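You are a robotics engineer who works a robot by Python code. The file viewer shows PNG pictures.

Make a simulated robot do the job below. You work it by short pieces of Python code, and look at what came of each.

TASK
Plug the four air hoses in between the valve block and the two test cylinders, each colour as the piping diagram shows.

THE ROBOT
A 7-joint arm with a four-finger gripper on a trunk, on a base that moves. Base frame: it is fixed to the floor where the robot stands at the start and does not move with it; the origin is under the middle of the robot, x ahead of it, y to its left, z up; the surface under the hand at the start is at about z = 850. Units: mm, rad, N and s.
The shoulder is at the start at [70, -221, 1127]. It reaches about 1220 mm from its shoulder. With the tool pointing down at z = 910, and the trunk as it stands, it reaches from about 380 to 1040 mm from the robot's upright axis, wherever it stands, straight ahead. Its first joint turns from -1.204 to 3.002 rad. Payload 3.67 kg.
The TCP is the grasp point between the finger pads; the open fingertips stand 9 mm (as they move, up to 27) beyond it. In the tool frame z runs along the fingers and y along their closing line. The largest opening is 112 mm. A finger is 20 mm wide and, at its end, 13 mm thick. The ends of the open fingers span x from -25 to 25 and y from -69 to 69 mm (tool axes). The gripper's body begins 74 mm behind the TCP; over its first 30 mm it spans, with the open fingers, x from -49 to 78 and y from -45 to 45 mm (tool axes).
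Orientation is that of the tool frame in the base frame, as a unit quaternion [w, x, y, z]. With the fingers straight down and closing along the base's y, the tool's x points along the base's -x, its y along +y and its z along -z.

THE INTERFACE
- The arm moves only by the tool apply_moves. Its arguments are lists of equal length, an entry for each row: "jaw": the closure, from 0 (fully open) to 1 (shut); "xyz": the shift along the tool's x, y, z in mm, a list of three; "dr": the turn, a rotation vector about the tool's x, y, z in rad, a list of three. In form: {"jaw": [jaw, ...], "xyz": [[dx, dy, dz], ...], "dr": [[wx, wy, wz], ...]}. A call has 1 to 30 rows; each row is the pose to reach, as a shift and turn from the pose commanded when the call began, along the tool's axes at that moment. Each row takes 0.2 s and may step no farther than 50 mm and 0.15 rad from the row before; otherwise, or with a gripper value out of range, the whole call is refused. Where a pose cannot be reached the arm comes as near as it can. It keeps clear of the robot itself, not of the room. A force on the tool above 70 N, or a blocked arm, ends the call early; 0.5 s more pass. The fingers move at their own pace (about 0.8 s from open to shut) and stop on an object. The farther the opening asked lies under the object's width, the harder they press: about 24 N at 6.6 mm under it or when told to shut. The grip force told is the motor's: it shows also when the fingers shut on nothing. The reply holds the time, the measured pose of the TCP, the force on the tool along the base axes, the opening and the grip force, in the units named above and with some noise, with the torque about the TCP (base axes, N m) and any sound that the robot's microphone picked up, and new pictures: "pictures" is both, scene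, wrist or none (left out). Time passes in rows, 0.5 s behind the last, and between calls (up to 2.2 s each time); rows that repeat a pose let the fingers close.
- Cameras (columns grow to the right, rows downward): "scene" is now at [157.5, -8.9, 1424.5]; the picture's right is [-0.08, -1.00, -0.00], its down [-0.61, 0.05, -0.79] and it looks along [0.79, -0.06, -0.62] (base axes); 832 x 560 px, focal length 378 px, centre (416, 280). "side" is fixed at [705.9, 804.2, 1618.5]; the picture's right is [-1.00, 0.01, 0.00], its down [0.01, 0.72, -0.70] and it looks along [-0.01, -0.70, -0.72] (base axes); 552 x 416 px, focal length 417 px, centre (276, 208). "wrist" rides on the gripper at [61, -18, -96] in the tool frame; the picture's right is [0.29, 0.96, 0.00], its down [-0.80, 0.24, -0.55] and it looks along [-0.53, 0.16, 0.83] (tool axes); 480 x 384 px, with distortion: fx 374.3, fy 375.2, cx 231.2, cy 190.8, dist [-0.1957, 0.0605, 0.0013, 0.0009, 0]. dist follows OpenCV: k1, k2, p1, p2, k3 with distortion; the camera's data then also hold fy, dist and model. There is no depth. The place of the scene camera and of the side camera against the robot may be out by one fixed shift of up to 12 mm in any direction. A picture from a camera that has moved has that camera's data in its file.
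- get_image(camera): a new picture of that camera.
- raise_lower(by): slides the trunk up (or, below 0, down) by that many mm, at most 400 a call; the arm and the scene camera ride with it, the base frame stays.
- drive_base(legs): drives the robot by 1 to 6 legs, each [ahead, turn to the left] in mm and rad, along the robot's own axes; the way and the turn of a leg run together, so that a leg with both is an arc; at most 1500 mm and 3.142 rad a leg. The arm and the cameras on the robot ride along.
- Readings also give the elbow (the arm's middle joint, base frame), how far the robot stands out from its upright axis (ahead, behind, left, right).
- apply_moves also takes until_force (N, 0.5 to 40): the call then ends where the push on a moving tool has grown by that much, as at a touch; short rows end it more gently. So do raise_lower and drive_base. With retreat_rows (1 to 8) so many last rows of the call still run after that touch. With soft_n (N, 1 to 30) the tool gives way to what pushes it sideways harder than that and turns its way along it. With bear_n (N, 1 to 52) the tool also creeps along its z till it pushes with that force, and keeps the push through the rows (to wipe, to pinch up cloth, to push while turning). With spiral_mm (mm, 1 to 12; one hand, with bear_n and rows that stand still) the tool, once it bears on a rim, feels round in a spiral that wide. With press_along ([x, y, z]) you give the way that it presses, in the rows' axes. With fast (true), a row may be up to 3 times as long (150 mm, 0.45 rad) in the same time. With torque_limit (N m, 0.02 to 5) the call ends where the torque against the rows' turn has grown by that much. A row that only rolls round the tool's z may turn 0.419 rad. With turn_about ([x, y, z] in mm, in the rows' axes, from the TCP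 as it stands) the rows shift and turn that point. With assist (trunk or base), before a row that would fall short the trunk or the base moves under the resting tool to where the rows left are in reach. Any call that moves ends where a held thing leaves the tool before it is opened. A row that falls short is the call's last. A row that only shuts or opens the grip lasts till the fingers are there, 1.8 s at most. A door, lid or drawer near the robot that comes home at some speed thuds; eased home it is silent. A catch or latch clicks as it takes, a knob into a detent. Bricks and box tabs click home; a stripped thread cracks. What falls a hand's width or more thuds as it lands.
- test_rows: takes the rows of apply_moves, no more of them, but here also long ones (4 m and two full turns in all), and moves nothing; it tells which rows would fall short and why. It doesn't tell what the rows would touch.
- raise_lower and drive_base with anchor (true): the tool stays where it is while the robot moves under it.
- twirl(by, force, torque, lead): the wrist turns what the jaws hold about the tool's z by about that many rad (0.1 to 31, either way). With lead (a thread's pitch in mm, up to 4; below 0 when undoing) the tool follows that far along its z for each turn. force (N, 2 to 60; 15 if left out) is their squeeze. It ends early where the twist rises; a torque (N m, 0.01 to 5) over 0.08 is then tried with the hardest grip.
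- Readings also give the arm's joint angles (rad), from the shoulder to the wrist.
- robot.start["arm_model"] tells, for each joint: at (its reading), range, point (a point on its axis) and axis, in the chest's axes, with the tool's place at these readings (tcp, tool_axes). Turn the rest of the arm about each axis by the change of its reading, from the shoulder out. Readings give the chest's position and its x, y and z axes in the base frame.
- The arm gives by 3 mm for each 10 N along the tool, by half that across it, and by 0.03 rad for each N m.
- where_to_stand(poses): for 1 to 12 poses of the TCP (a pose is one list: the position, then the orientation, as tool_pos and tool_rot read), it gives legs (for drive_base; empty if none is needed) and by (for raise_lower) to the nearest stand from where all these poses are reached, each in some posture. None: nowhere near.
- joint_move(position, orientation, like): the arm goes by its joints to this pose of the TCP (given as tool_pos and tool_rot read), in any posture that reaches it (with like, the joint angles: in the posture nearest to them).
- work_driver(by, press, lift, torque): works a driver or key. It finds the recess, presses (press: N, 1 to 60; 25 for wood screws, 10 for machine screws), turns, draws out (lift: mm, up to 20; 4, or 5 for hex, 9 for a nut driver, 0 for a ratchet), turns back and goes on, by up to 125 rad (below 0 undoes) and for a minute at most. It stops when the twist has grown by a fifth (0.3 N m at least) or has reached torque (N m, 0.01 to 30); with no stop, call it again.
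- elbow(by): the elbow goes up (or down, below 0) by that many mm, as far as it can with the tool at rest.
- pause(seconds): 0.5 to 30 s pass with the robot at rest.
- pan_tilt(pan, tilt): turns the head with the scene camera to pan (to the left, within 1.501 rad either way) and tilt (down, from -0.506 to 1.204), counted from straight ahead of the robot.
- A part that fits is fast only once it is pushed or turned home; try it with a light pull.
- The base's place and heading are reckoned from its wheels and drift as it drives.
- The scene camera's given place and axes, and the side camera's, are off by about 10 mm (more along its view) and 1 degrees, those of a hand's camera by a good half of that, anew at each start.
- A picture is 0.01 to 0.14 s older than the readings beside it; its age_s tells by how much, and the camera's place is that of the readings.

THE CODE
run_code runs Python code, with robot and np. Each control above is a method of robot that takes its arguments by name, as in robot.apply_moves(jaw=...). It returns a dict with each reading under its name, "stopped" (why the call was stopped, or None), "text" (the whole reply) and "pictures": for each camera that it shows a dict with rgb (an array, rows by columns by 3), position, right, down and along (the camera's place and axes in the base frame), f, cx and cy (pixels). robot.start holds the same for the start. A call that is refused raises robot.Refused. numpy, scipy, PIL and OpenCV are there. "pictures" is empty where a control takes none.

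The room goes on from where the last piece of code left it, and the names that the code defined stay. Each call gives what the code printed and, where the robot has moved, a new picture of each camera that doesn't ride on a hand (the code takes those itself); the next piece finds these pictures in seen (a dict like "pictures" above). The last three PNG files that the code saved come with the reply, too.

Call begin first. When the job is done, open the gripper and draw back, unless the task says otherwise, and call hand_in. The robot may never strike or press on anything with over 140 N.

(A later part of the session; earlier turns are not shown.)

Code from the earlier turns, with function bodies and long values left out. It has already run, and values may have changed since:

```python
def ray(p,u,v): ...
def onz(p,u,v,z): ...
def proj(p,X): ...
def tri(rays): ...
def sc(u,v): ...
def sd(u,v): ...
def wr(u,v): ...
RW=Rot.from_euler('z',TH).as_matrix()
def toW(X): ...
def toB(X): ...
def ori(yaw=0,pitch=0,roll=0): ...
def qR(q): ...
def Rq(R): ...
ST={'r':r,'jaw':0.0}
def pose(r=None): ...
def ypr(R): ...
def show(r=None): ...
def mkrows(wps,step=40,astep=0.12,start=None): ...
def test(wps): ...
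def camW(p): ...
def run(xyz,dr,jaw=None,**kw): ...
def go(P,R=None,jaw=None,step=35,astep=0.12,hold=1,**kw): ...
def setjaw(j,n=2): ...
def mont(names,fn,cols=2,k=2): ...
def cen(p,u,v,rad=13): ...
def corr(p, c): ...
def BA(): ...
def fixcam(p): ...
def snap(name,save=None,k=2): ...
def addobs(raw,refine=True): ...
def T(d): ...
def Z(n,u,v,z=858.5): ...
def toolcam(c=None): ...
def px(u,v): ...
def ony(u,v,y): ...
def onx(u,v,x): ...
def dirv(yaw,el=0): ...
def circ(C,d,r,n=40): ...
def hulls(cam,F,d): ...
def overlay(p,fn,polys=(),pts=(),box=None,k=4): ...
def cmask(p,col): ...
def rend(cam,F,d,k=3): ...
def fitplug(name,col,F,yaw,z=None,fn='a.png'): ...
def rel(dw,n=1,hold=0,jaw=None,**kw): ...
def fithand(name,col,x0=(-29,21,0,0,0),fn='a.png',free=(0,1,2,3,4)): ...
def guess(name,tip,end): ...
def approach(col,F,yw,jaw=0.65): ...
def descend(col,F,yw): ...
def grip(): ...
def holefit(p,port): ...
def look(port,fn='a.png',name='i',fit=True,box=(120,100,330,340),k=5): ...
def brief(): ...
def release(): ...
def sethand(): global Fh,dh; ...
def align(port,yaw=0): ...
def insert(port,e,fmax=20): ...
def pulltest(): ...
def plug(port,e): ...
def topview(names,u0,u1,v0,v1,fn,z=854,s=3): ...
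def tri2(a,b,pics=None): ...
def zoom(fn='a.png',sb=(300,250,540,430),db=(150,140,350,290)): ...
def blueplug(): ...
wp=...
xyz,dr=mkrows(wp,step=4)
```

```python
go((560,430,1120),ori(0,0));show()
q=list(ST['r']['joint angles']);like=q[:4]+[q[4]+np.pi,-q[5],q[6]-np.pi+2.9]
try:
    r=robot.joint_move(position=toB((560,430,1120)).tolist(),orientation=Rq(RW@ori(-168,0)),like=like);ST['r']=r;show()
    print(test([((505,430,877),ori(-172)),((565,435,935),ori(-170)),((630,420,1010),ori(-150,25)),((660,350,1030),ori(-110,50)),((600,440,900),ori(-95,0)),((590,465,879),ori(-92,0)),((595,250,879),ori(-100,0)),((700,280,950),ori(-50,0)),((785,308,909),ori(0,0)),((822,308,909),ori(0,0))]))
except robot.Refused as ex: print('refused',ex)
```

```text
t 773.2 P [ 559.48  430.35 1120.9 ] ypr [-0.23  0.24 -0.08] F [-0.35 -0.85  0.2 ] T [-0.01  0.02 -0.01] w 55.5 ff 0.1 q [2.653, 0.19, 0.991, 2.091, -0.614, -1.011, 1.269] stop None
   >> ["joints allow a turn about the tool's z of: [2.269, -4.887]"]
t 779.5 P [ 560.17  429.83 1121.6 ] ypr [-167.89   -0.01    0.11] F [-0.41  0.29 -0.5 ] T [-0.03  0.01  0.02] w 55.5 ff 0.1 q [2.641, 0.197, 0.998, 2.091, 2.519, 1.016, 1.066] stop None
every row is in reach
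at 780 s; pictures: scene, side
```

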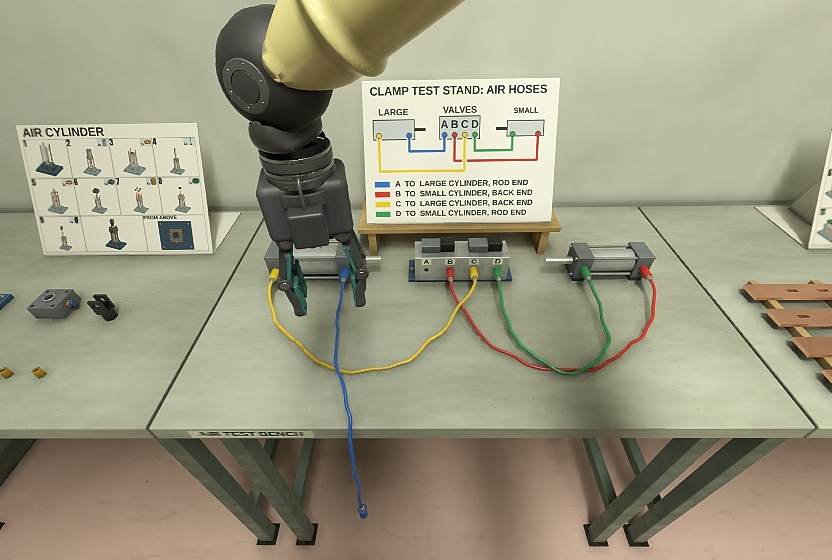

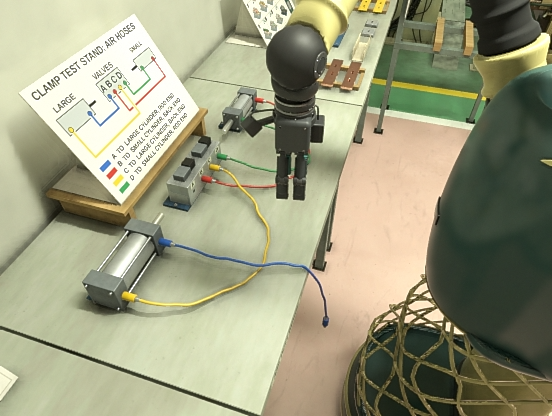

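```python
go((512,430,930),ori(-171,0),jaw=0.65,step=25);show();snap('h2')
go((512,430,888),ori(-171,0),step=8)
rel((0,0,-14),n=14,until_force=3);show()
snap('h');mont(['h2','h'],'a.png')
```

```text
t 782.0 P [511.32 430.72 930.  ] ypr [-170.99    0.23    0.02] F [0.38 0.12 0.3 ] T [-0.03 -0.02 -0.02] w 39.0 ff 0.0 q [2.51, -0.014, 0.866, 2.276, 2.258, 0.607, 1.391] stop None
   >> ["joints allow a turn about the tool's z of: [2.094, -4.712]"]
t 787.9 P [512.77 430.14 876.7 ] ypr [-170.99    0.11    0.01] F [-0.16 -0.47  0.9 ] T [-0.02 -0.02 -0.01] w 39.0 ff 0.0 q [2.473, -0.112, 0.785, 2.274, 2.199, 0.483, 1.436] stop stopped in row 12: the force on the tool changed by as much as was asked; the commanded pose now lies on the row's line, as far along as the tool got
   >> ["joints allow a turn about the tool's z of: [0.873, -4.712]", "stopped in row 12: the force on the tool changed by as much as was asked; the commanded pose now lies on the row's line, as far along as the tool got"]
at 789 s; pictures: scene, side, a.png
```

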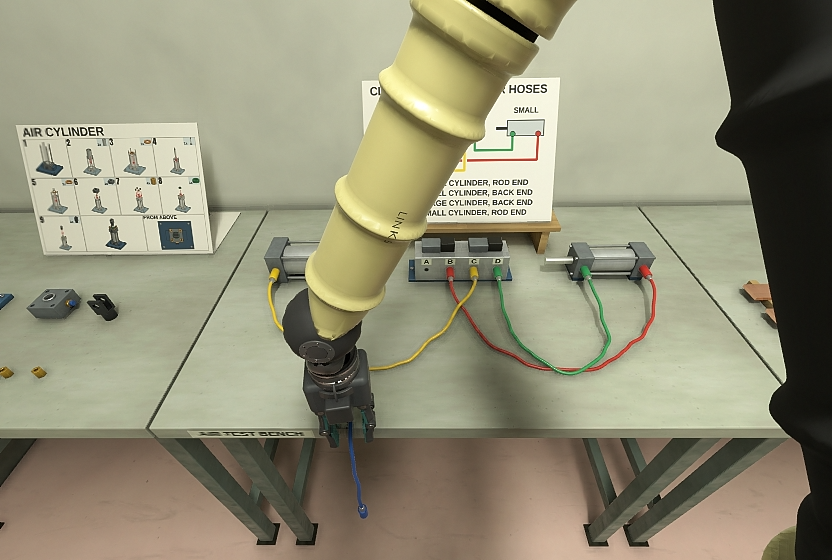

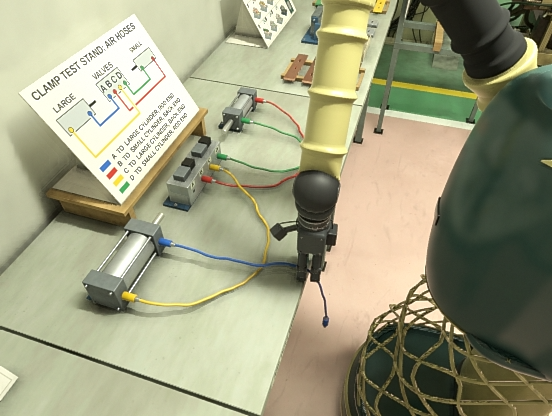

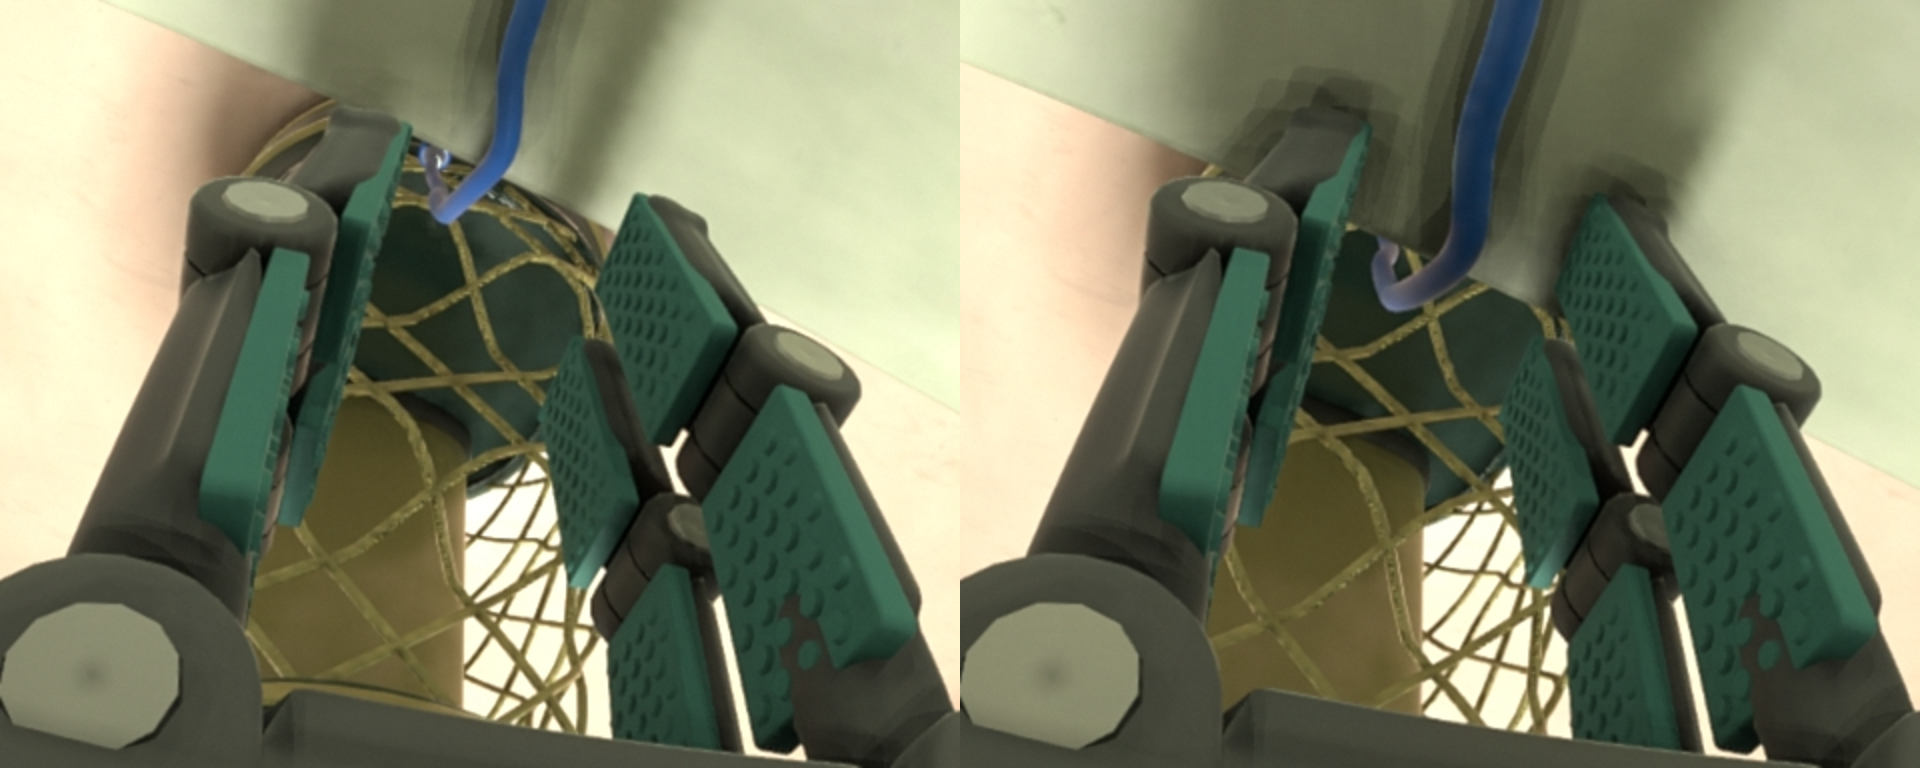

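```python
rel((0,0,1.5),n=1);rel((18,4,0),n=4,hold=1)
setjaw(0.975,4);show()
for P,y,pt in [((550,435,935),-168,5),((610,435,1000),-155,20),((665,420,1055),-130,35),((690,395,1070),-110,45)]:
    r=go(P,ori(y,pt),step=8,astep=0.05,until_force=3);brief()
    if r['stopped']: break
ST['r']=robot.pause(seconds=3)
pz=zoom(sb=(300,240,540,420),db=(170,130,370,280))
```

```text
t 793.5 P [530.31 432.46 879.1 ] ypr [-170.88   -0.34   -0.03] F [ 0.03 -0.73  0.6 ] T [0.01 0.03 0.02] w 5.3 ff 10.0 q [2.456, -0.098, 0.782, 2.243, 2.197, 0.508, 1.414] stop None
   >> ['mean force: [0.01, 0.2, -0.06]', "joints allow a turn about the tool's z of: [0.873, -4.712]"]
P [550.66 434.53 934.9 ] F [ 0.25 -0.44 -0.4 ] T [-0.02  0.    0.  ] w 5.3 []
P [608.83 436.67 999.7 ] F [ 0.1   0.66 -0.8 ] T [0.   0.02 0.01] w 5.3 []
P [ 665.71  420.1  1055.1 ] F [-0.38  0.19 -1.  ] T [ 0.03 -0.    0.02] w 5.3 []
P [ 690.81  395.54 1070.  ] F [-0.32 -0.31  0.2 ] T [0.03 0.01 0.01] w 5.3 []
at 811 s; pictures: scene, side, a.png
```

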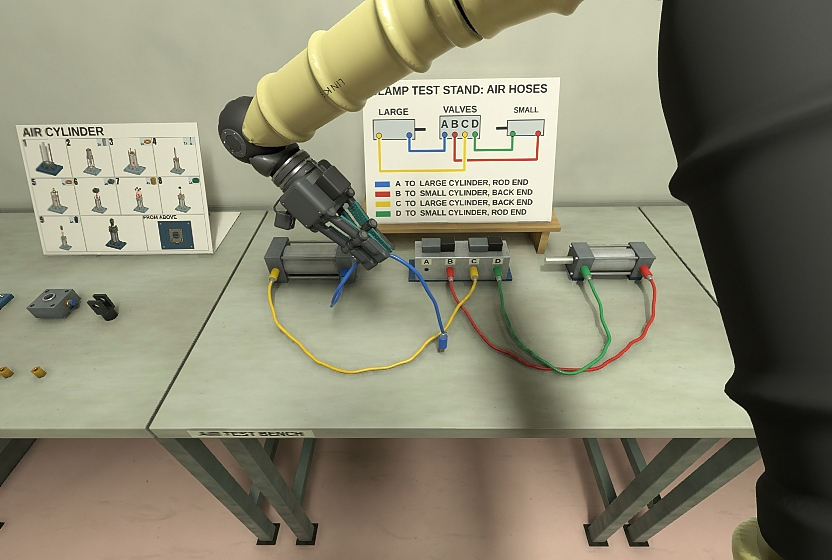

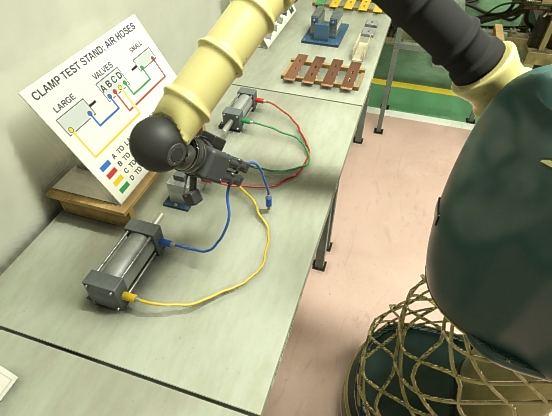

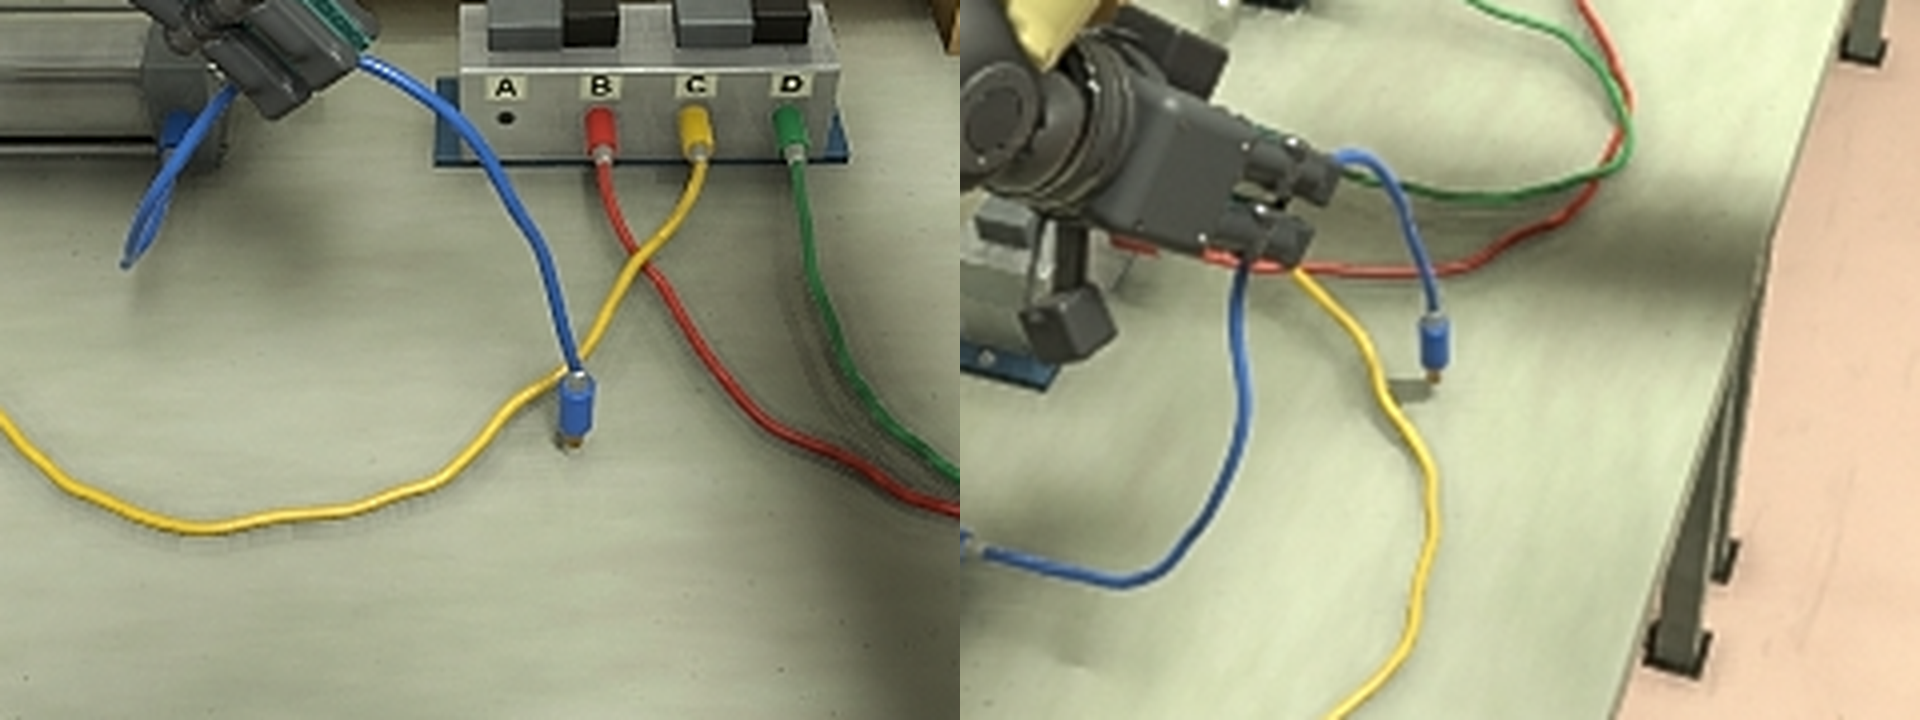

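```python
print(tri2((442.5,351),(269,209),pz))
r=go((668,362,1068),ori(-112,45),step=5,astep=0.04,until_force=2.5);brief()
ST['r']=robot.pause(seconds=2)
pz=zoom('b.png',sb=(300,240,540,420),db=(170,130,370,280))
for P,y,pt in [((662,385,1058),-108,32),((645,420,1040),-100,18),((628,452,1005),-93,8)]:
    r=go(P,ori(y,pt),step=4,astep=0.03,until_force=2.5);brief()
    if r['stopped']: break
pz=zoom(sb=(300,250,540,430),db=(170,140,370,290))
```

```text
(array([660.13, 278.55, 855.25]), [5.0143750608441575, 5.014375060844167])
P [ 666.99  361.65 1067.4 ] F [ 0.6  -0.23  0.4 ] T [0.08 0.01 0.02] w 5.3 []
P [ 662.76  385.08 1058.1 ] F [-1.27 -0.31 -1.1 ] T [ 0.02  0.03 -0.01] w 5.3 []
P [ 646.01  420.23 1040.1 ] F [-0.5   0.26 -0.7 ] T [-0.03  0.01  0.  ] w 5.3 []
P [ 627.33  451.6  1004.6 ] F [-0.48 -0.15 -0.6 ] T [ 0.02  0.05 -0.04] w 5.3 []
at 824 s; pictures: scene, side, b.png, a.png
```

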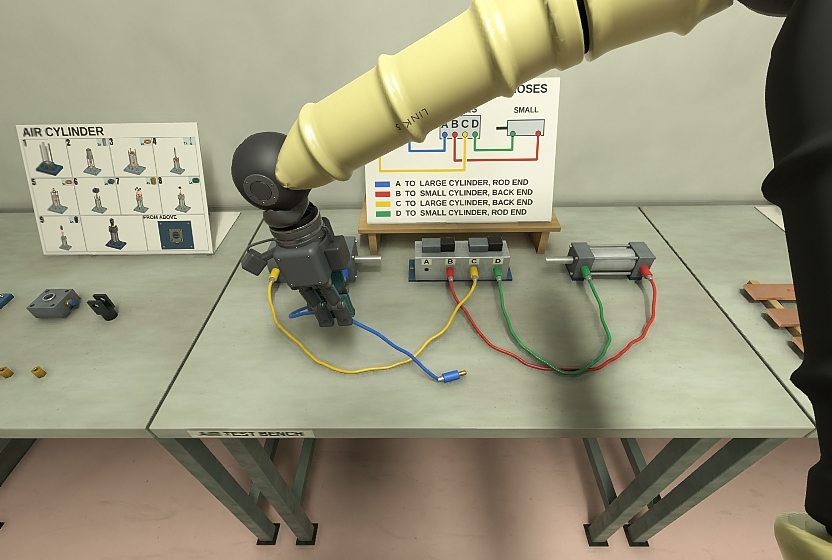

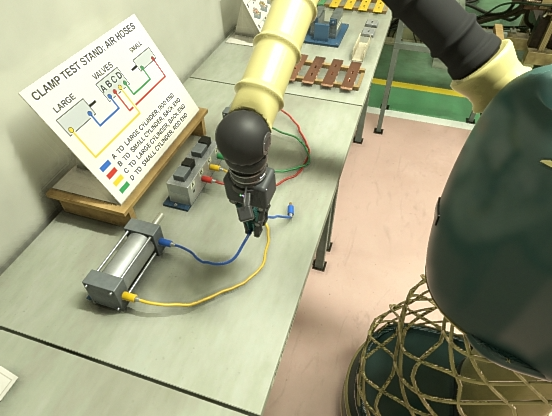

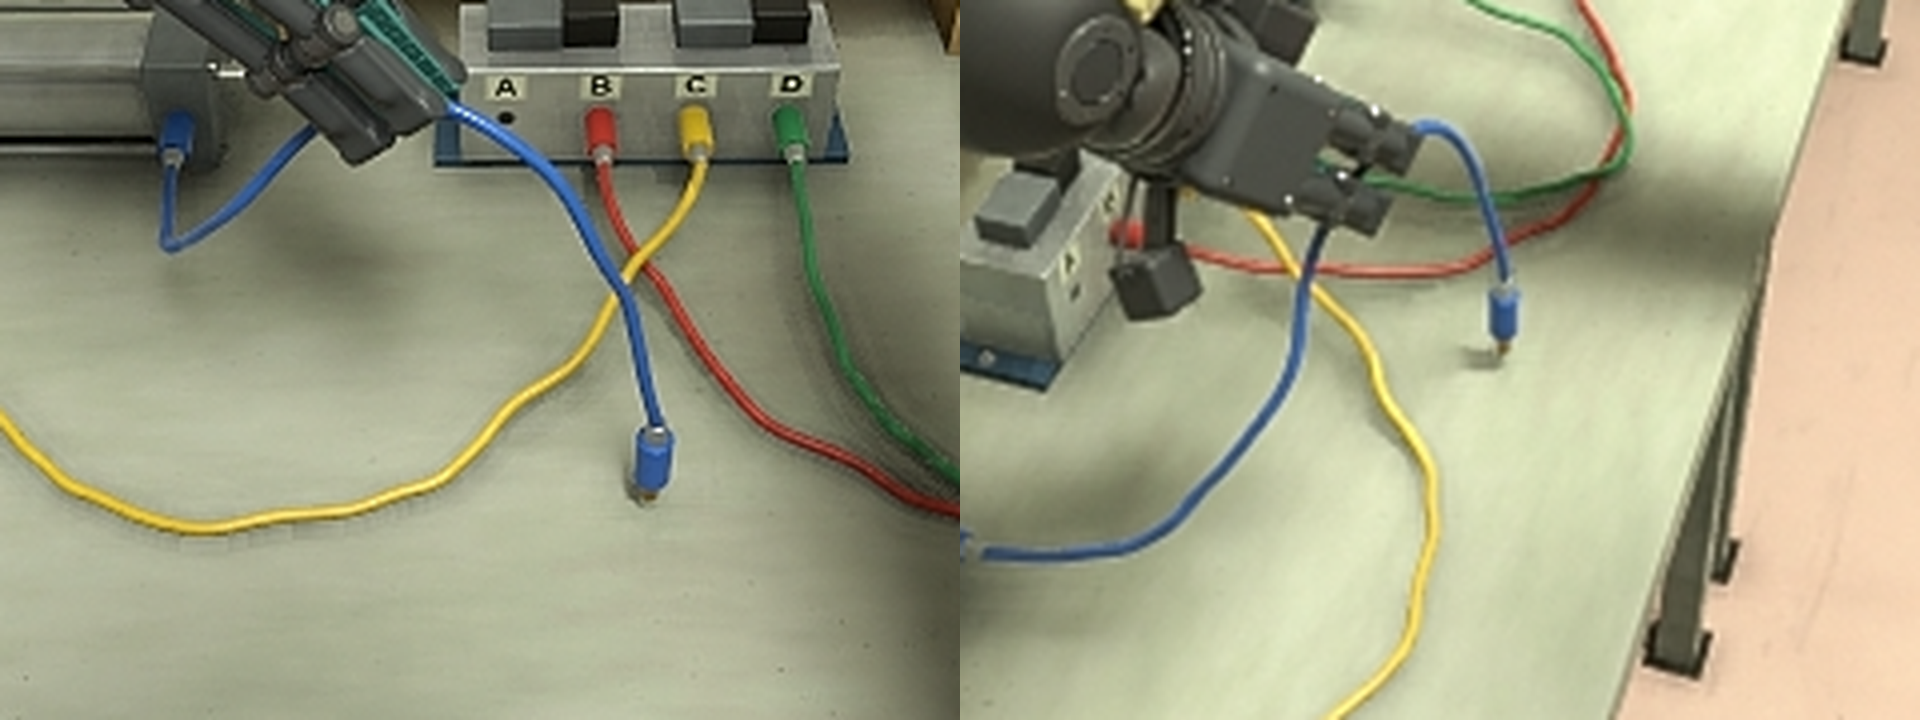

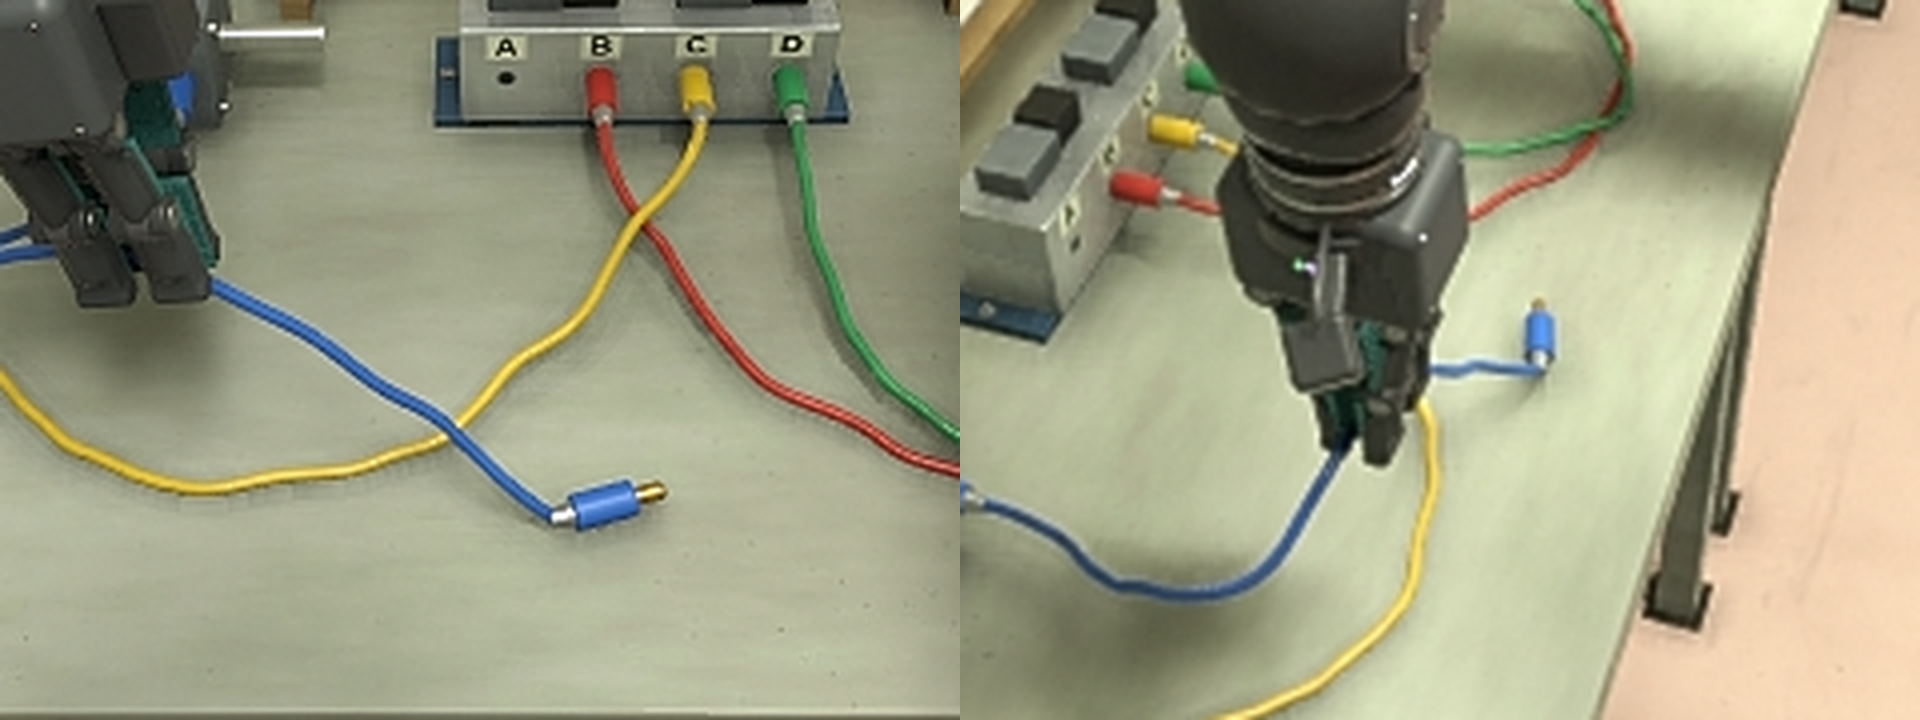

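```python
print(pose())
snap('c0','c0.png')
```

```text
(array([ 627.33,  451.6 , 1004.6 ]), array([[ 0.05,  1.  , -0.01],
       [ 0.99, -0.05, -0.14],
       [-0.14,  0.  , -0.99]]))
at 825 s; pictures: scene, side, c0.png
```

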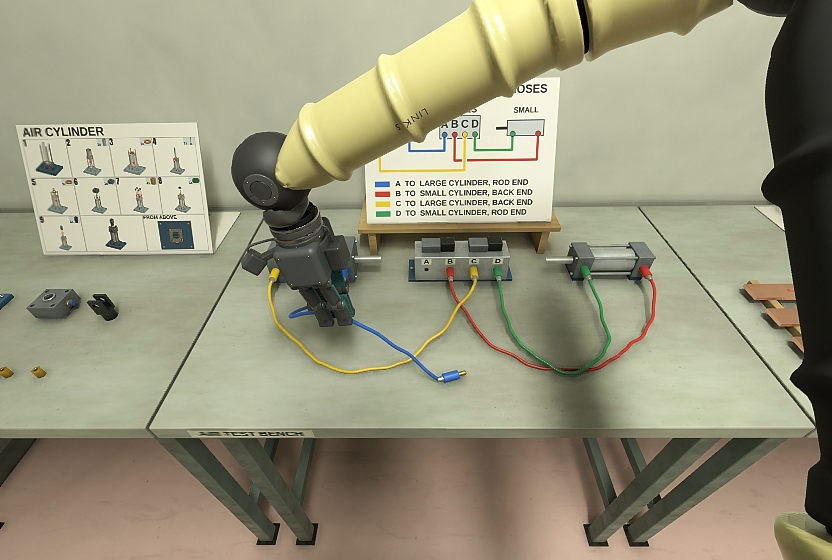

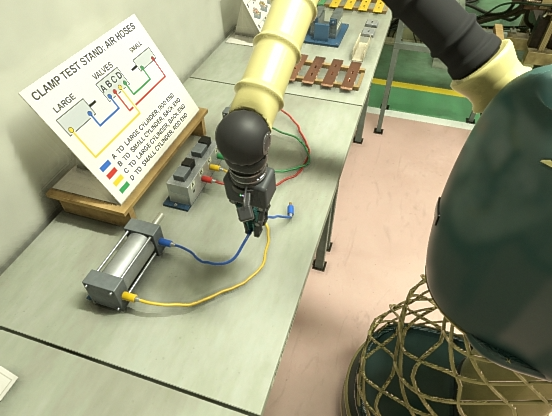

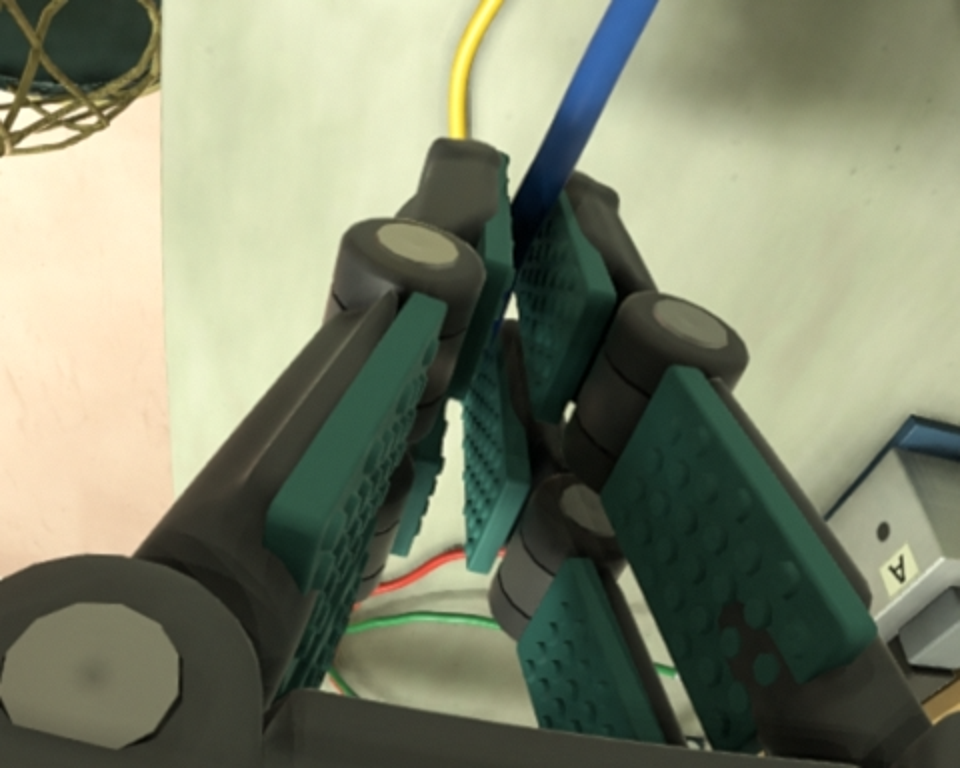

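```python
print(blueplug())
go((618,468,980),ori(-91,4),step=8,astep=0.04);brief();print(blueplug())
go((608,485,950),ori(-88,0),step=8,astep=0.04);brief();print(blueplug())
pics=zoom('a.png',sb=(260,250,500,430))
```

```text
[604.1 266.5 858. ]
P [616.29 466.21 979.6 ] F [-0.7  -0.75 -0.3 ] T [ 0.    0.   -0.05] w 5.3 []
[598.42 265.19 858.  ]
P [607.79 485.95 951.1 ] F [-0.19 -0.38  0.3 ] T [-0.    0.01 -0.03] w 5.3 []
[617.06 271.34 858.  ]
at 828 s; pictures: scene, side, a.png
```

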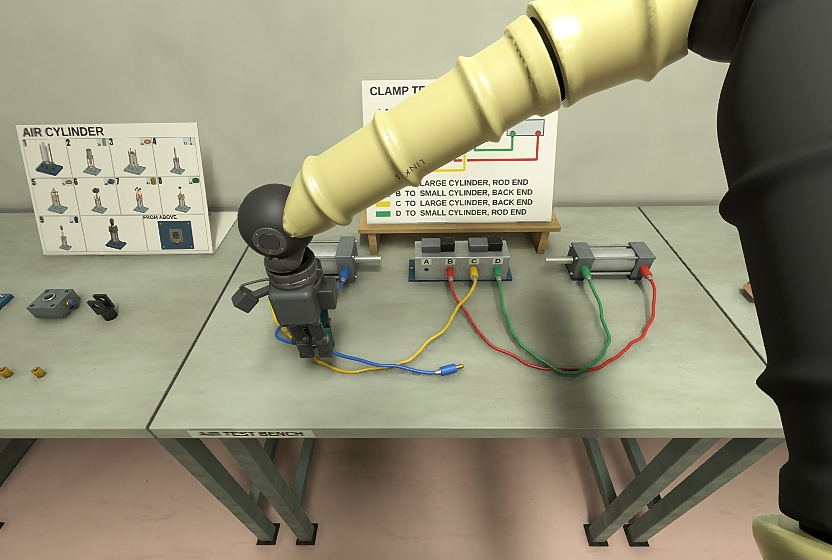

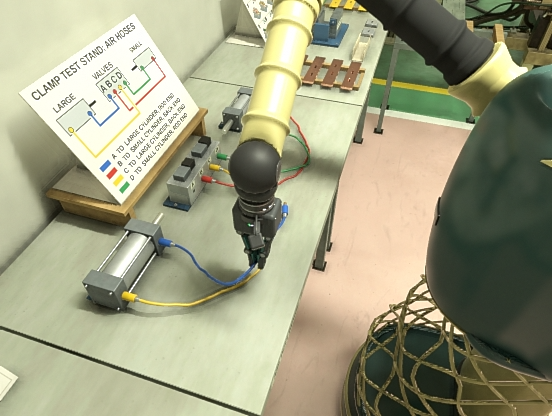

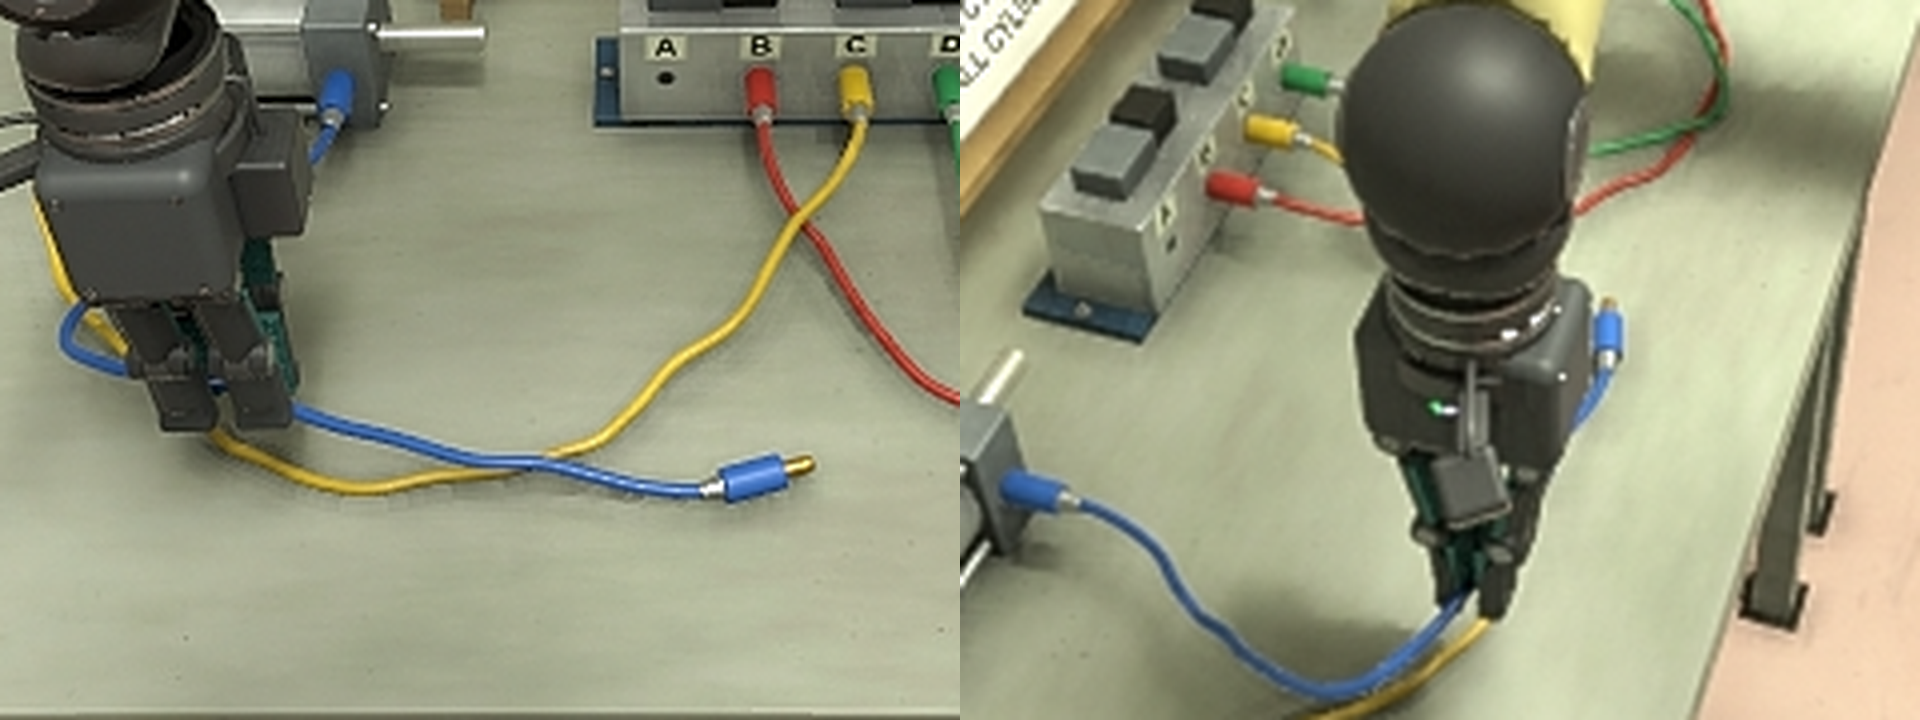

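```python
go((596,495,920),ori(-86,0),step=8,astep=0.04);brief();print(blueplug())
go((586,500,895),ori(-85,0),step=8,astep=0.04);brief();print(blueplug())
pics=zoom('a.png',sb=(260,250,500,430));snap('c1','b.png')
```

```text
P [596.99 495.59 919.4 ] F [-0.06 -0.13 -0.7 ] T [-0.05  0.02 -0.02] w 5.3 []
[640.31 275.4  858.  ]
P [585.99 500.01 895.6 ] F [-0.41 -0.34  0.  ] T [-0.02  0.   -0.03] w 5.3 []
[642.85 278.7  858.  ]
at 832 s; pictures: scene, side, a.png, b.png
```

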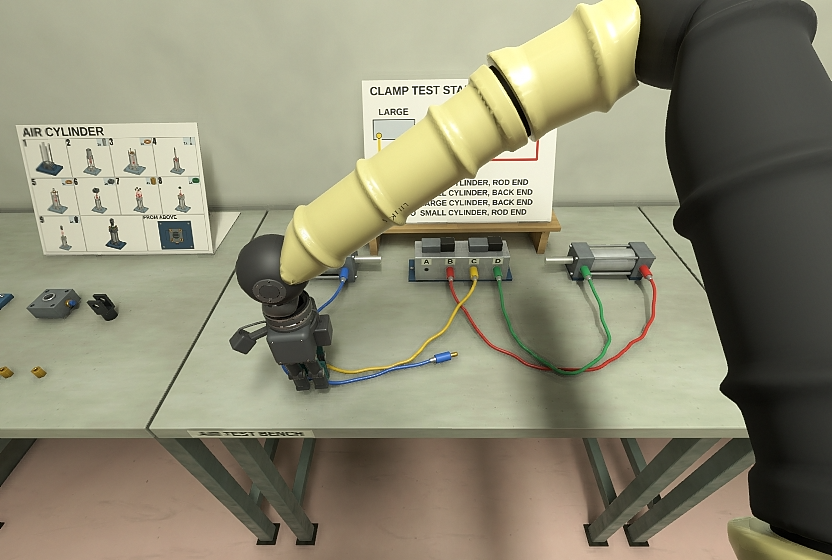

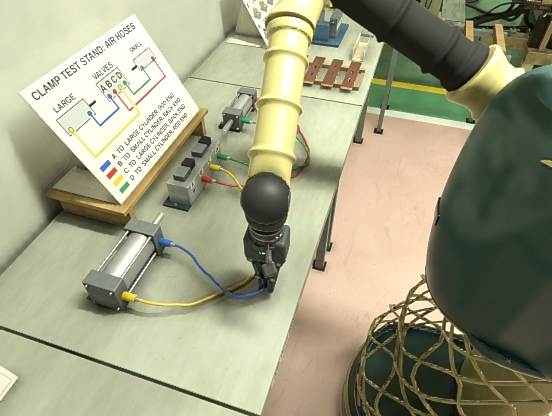

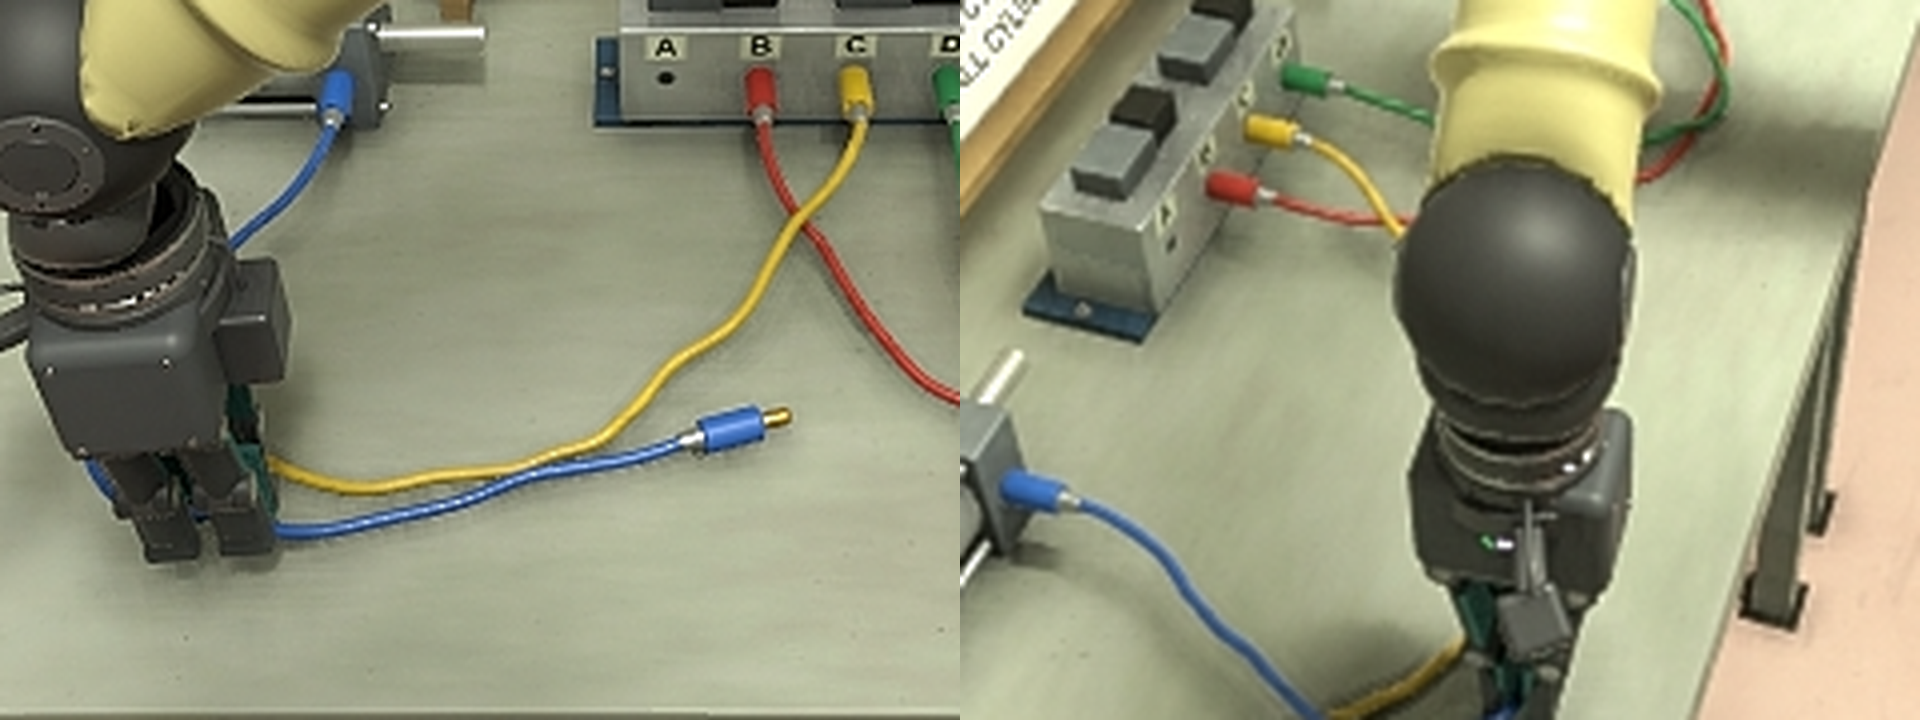

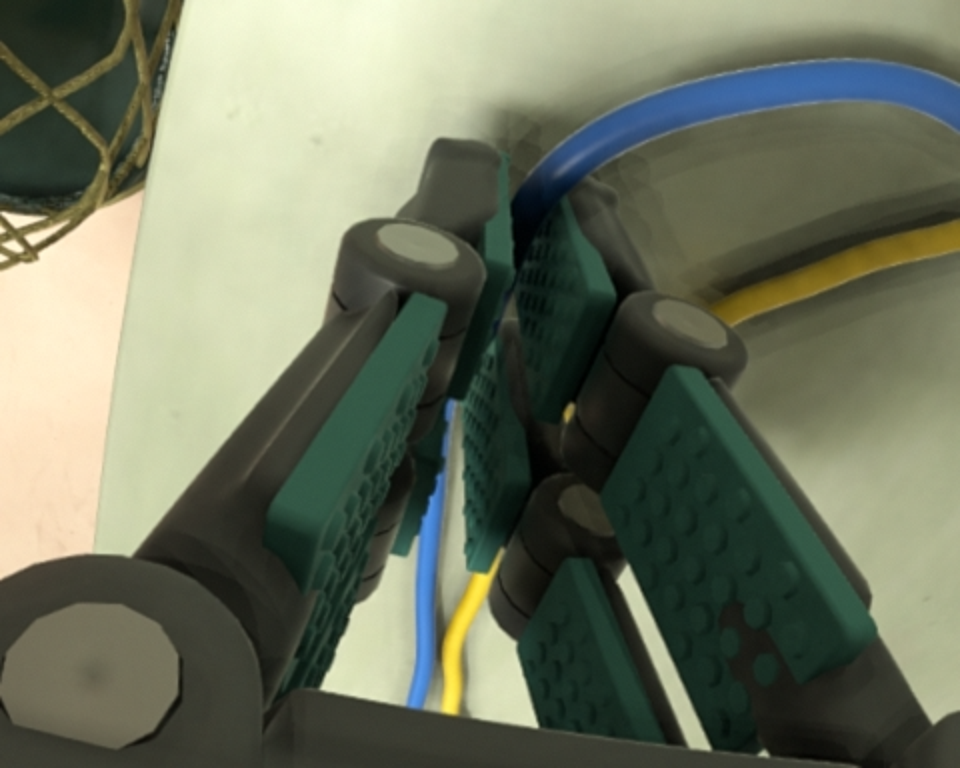

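```python
go((582,500,886),ori(-91,0),step=5,astep=0.02);brief();print(blueplug())
rel((0,0,-14),n=14,until_force=2.5);show()
rel((0,0,1.2),n=1);brief();print(blueplug())
pics=zoom('a.png',sb=(260,280,500,460));snap('c1','b.png')
```

```text
P [581.91 499.95 886.7 ] F [-0.22  0.67  0.2 ] T [-0.05 -0.05  0.05] w 5.3 []
[648.87 281.05 858.  ]
t 835.4 P [581.98 500.39 881.  ] ypr [-91.17   0.23   0.12] F [0.45 0.57 2.4 ] T [-0.05  0.03  0.02] w 5.3 ff 9.9 q [2.096, 0.059, 1.056, 2.042, 1.901, 0.951, 0.185] stop stopped in row 8: the force on the tool changed by as much as was asked; the commanded pose now lies on the row's line, as far along as the tool got
   >> ["joints allow a turn about the tool's z of: [2.793, -3.142]", "stopped in row 8: the force on the tool changed by as much as was asked; the commanded pose now lies on the row's line, as far along as the tool got"]
P [582.41 499.06 881.4 ] F [-0.54  0.04  0.8 ] T [-0.03 -0.01 -0.02] w 5.3 []
[629.35 273.01 858.  ]
at 837 s; pictures: scene, side, a.png, b.png
```

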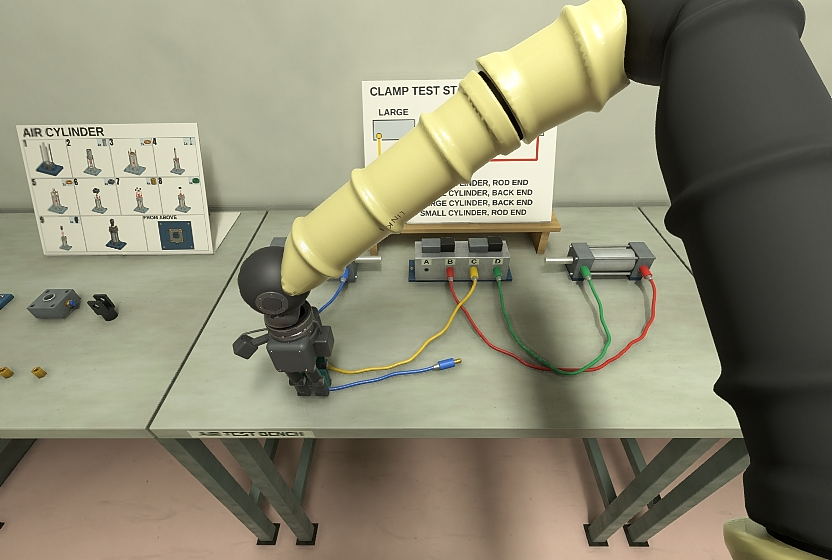

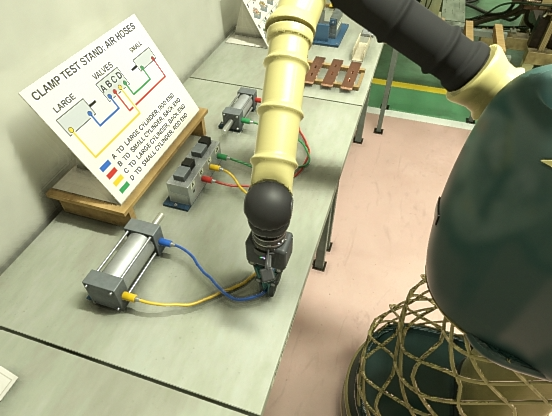

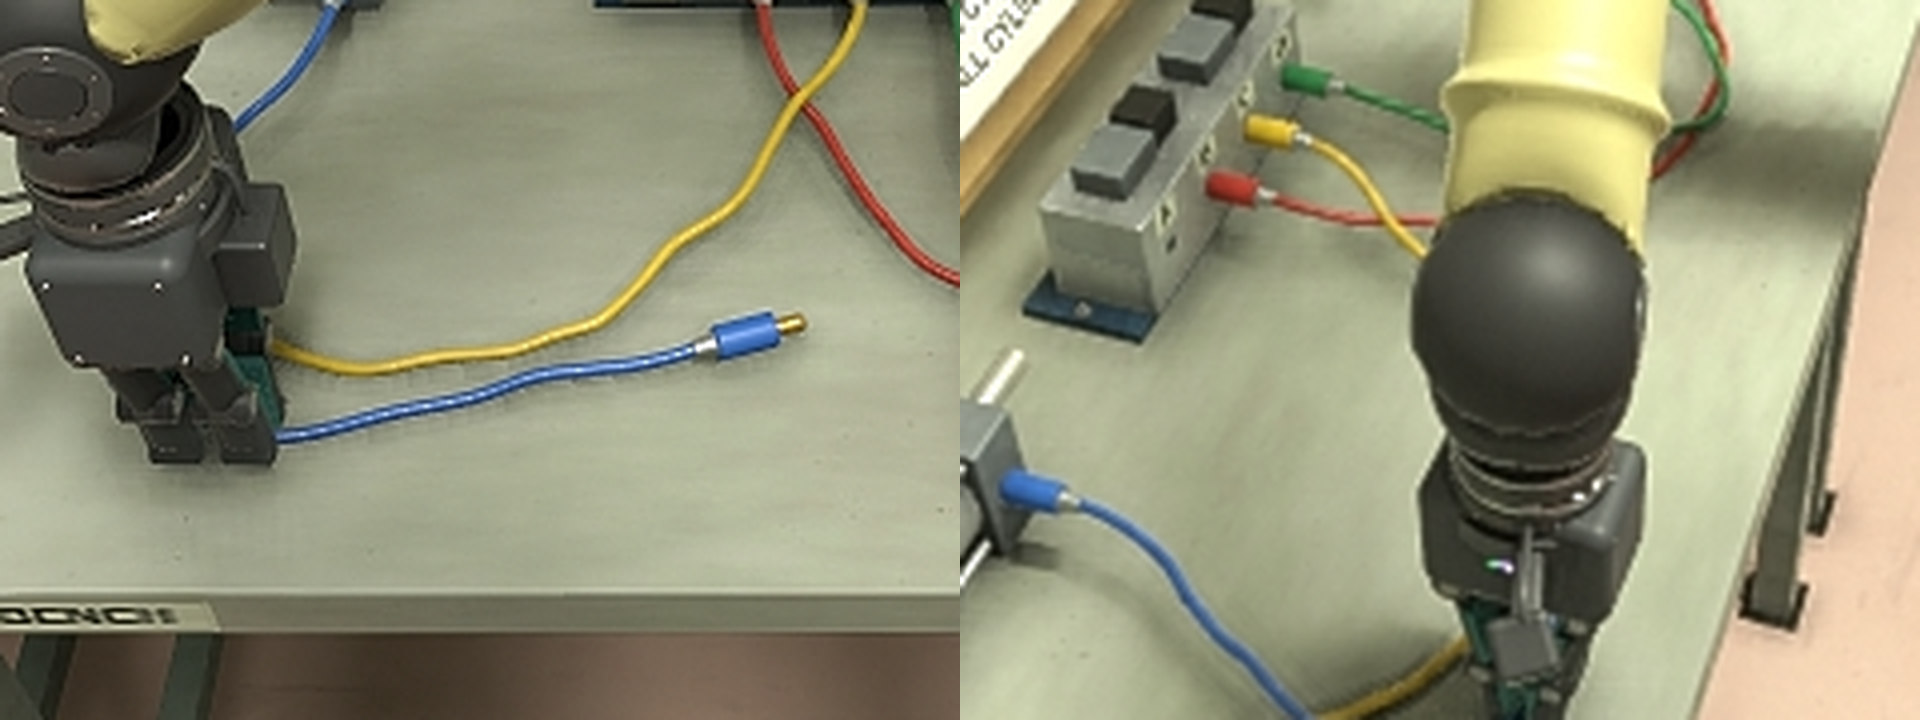

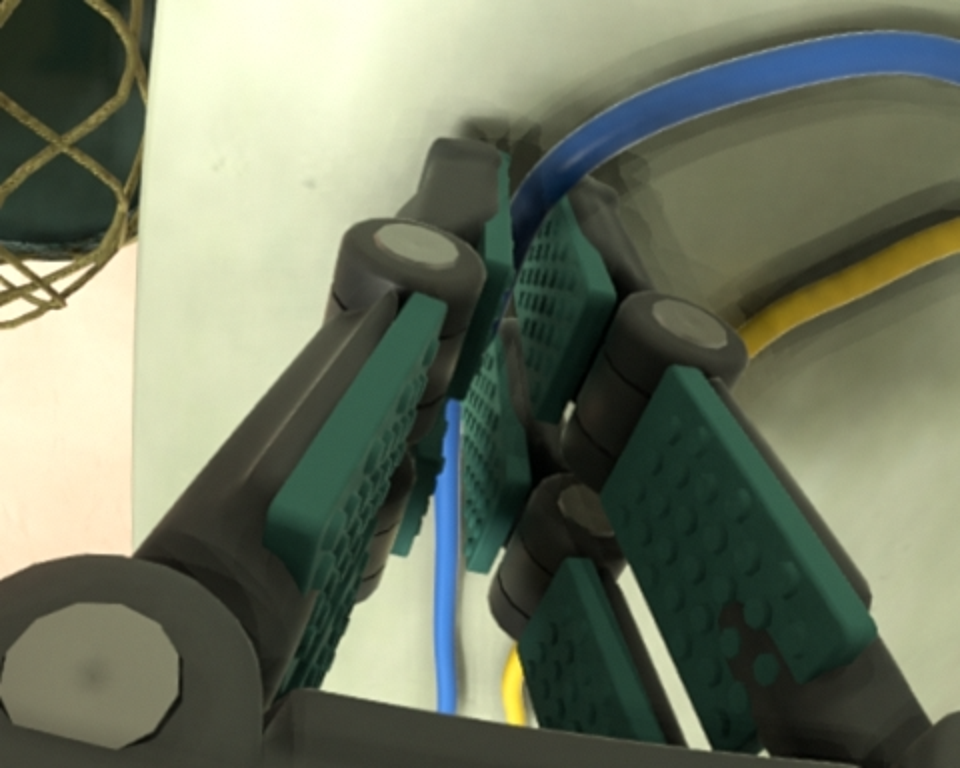

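```python
setjaw(0.91,2);brief();print(blueplug())
rel((0,0,-6),n=8,until_force=2.0);show();print(blueplug())
pics=zoom('a.png',sb=(260,280,500,460));snap('c1','b.png')
```

```text
P [582.29 500.08 881.6 ] F [ 0.15 -0.11 -0.01] T [-0.01  0.02 -0.04] w 9.5 []
[617.38 267.8  858.  ]
t 839.2 P [581.66 499.76 878.8 ] ypr [-91.17   0.23   0.12] F [0.3  1.67 0.2 ] T [-0.02  0.03 -0.06] w 9.5 ff 0.5 q [2.094, 0.059, 1.054, 2.042, 1.899, 0.951, 0.187] stop stopped in row 5: the force on the tool changed by as much as was asked; the commanded pose now lies on the row's line, as far along as the tool got
   >> ["joints allow a turn about the tool's z of: [2.793, -3.142]", "stopped in row 5: the force on the tool changed by as much as was asked; the commanded pose now lies on the row's line, as far along as the tool got"]
[615.21 267.01 858.  ]
at 840 s; pictures: scene, side, a.png, b.png
```

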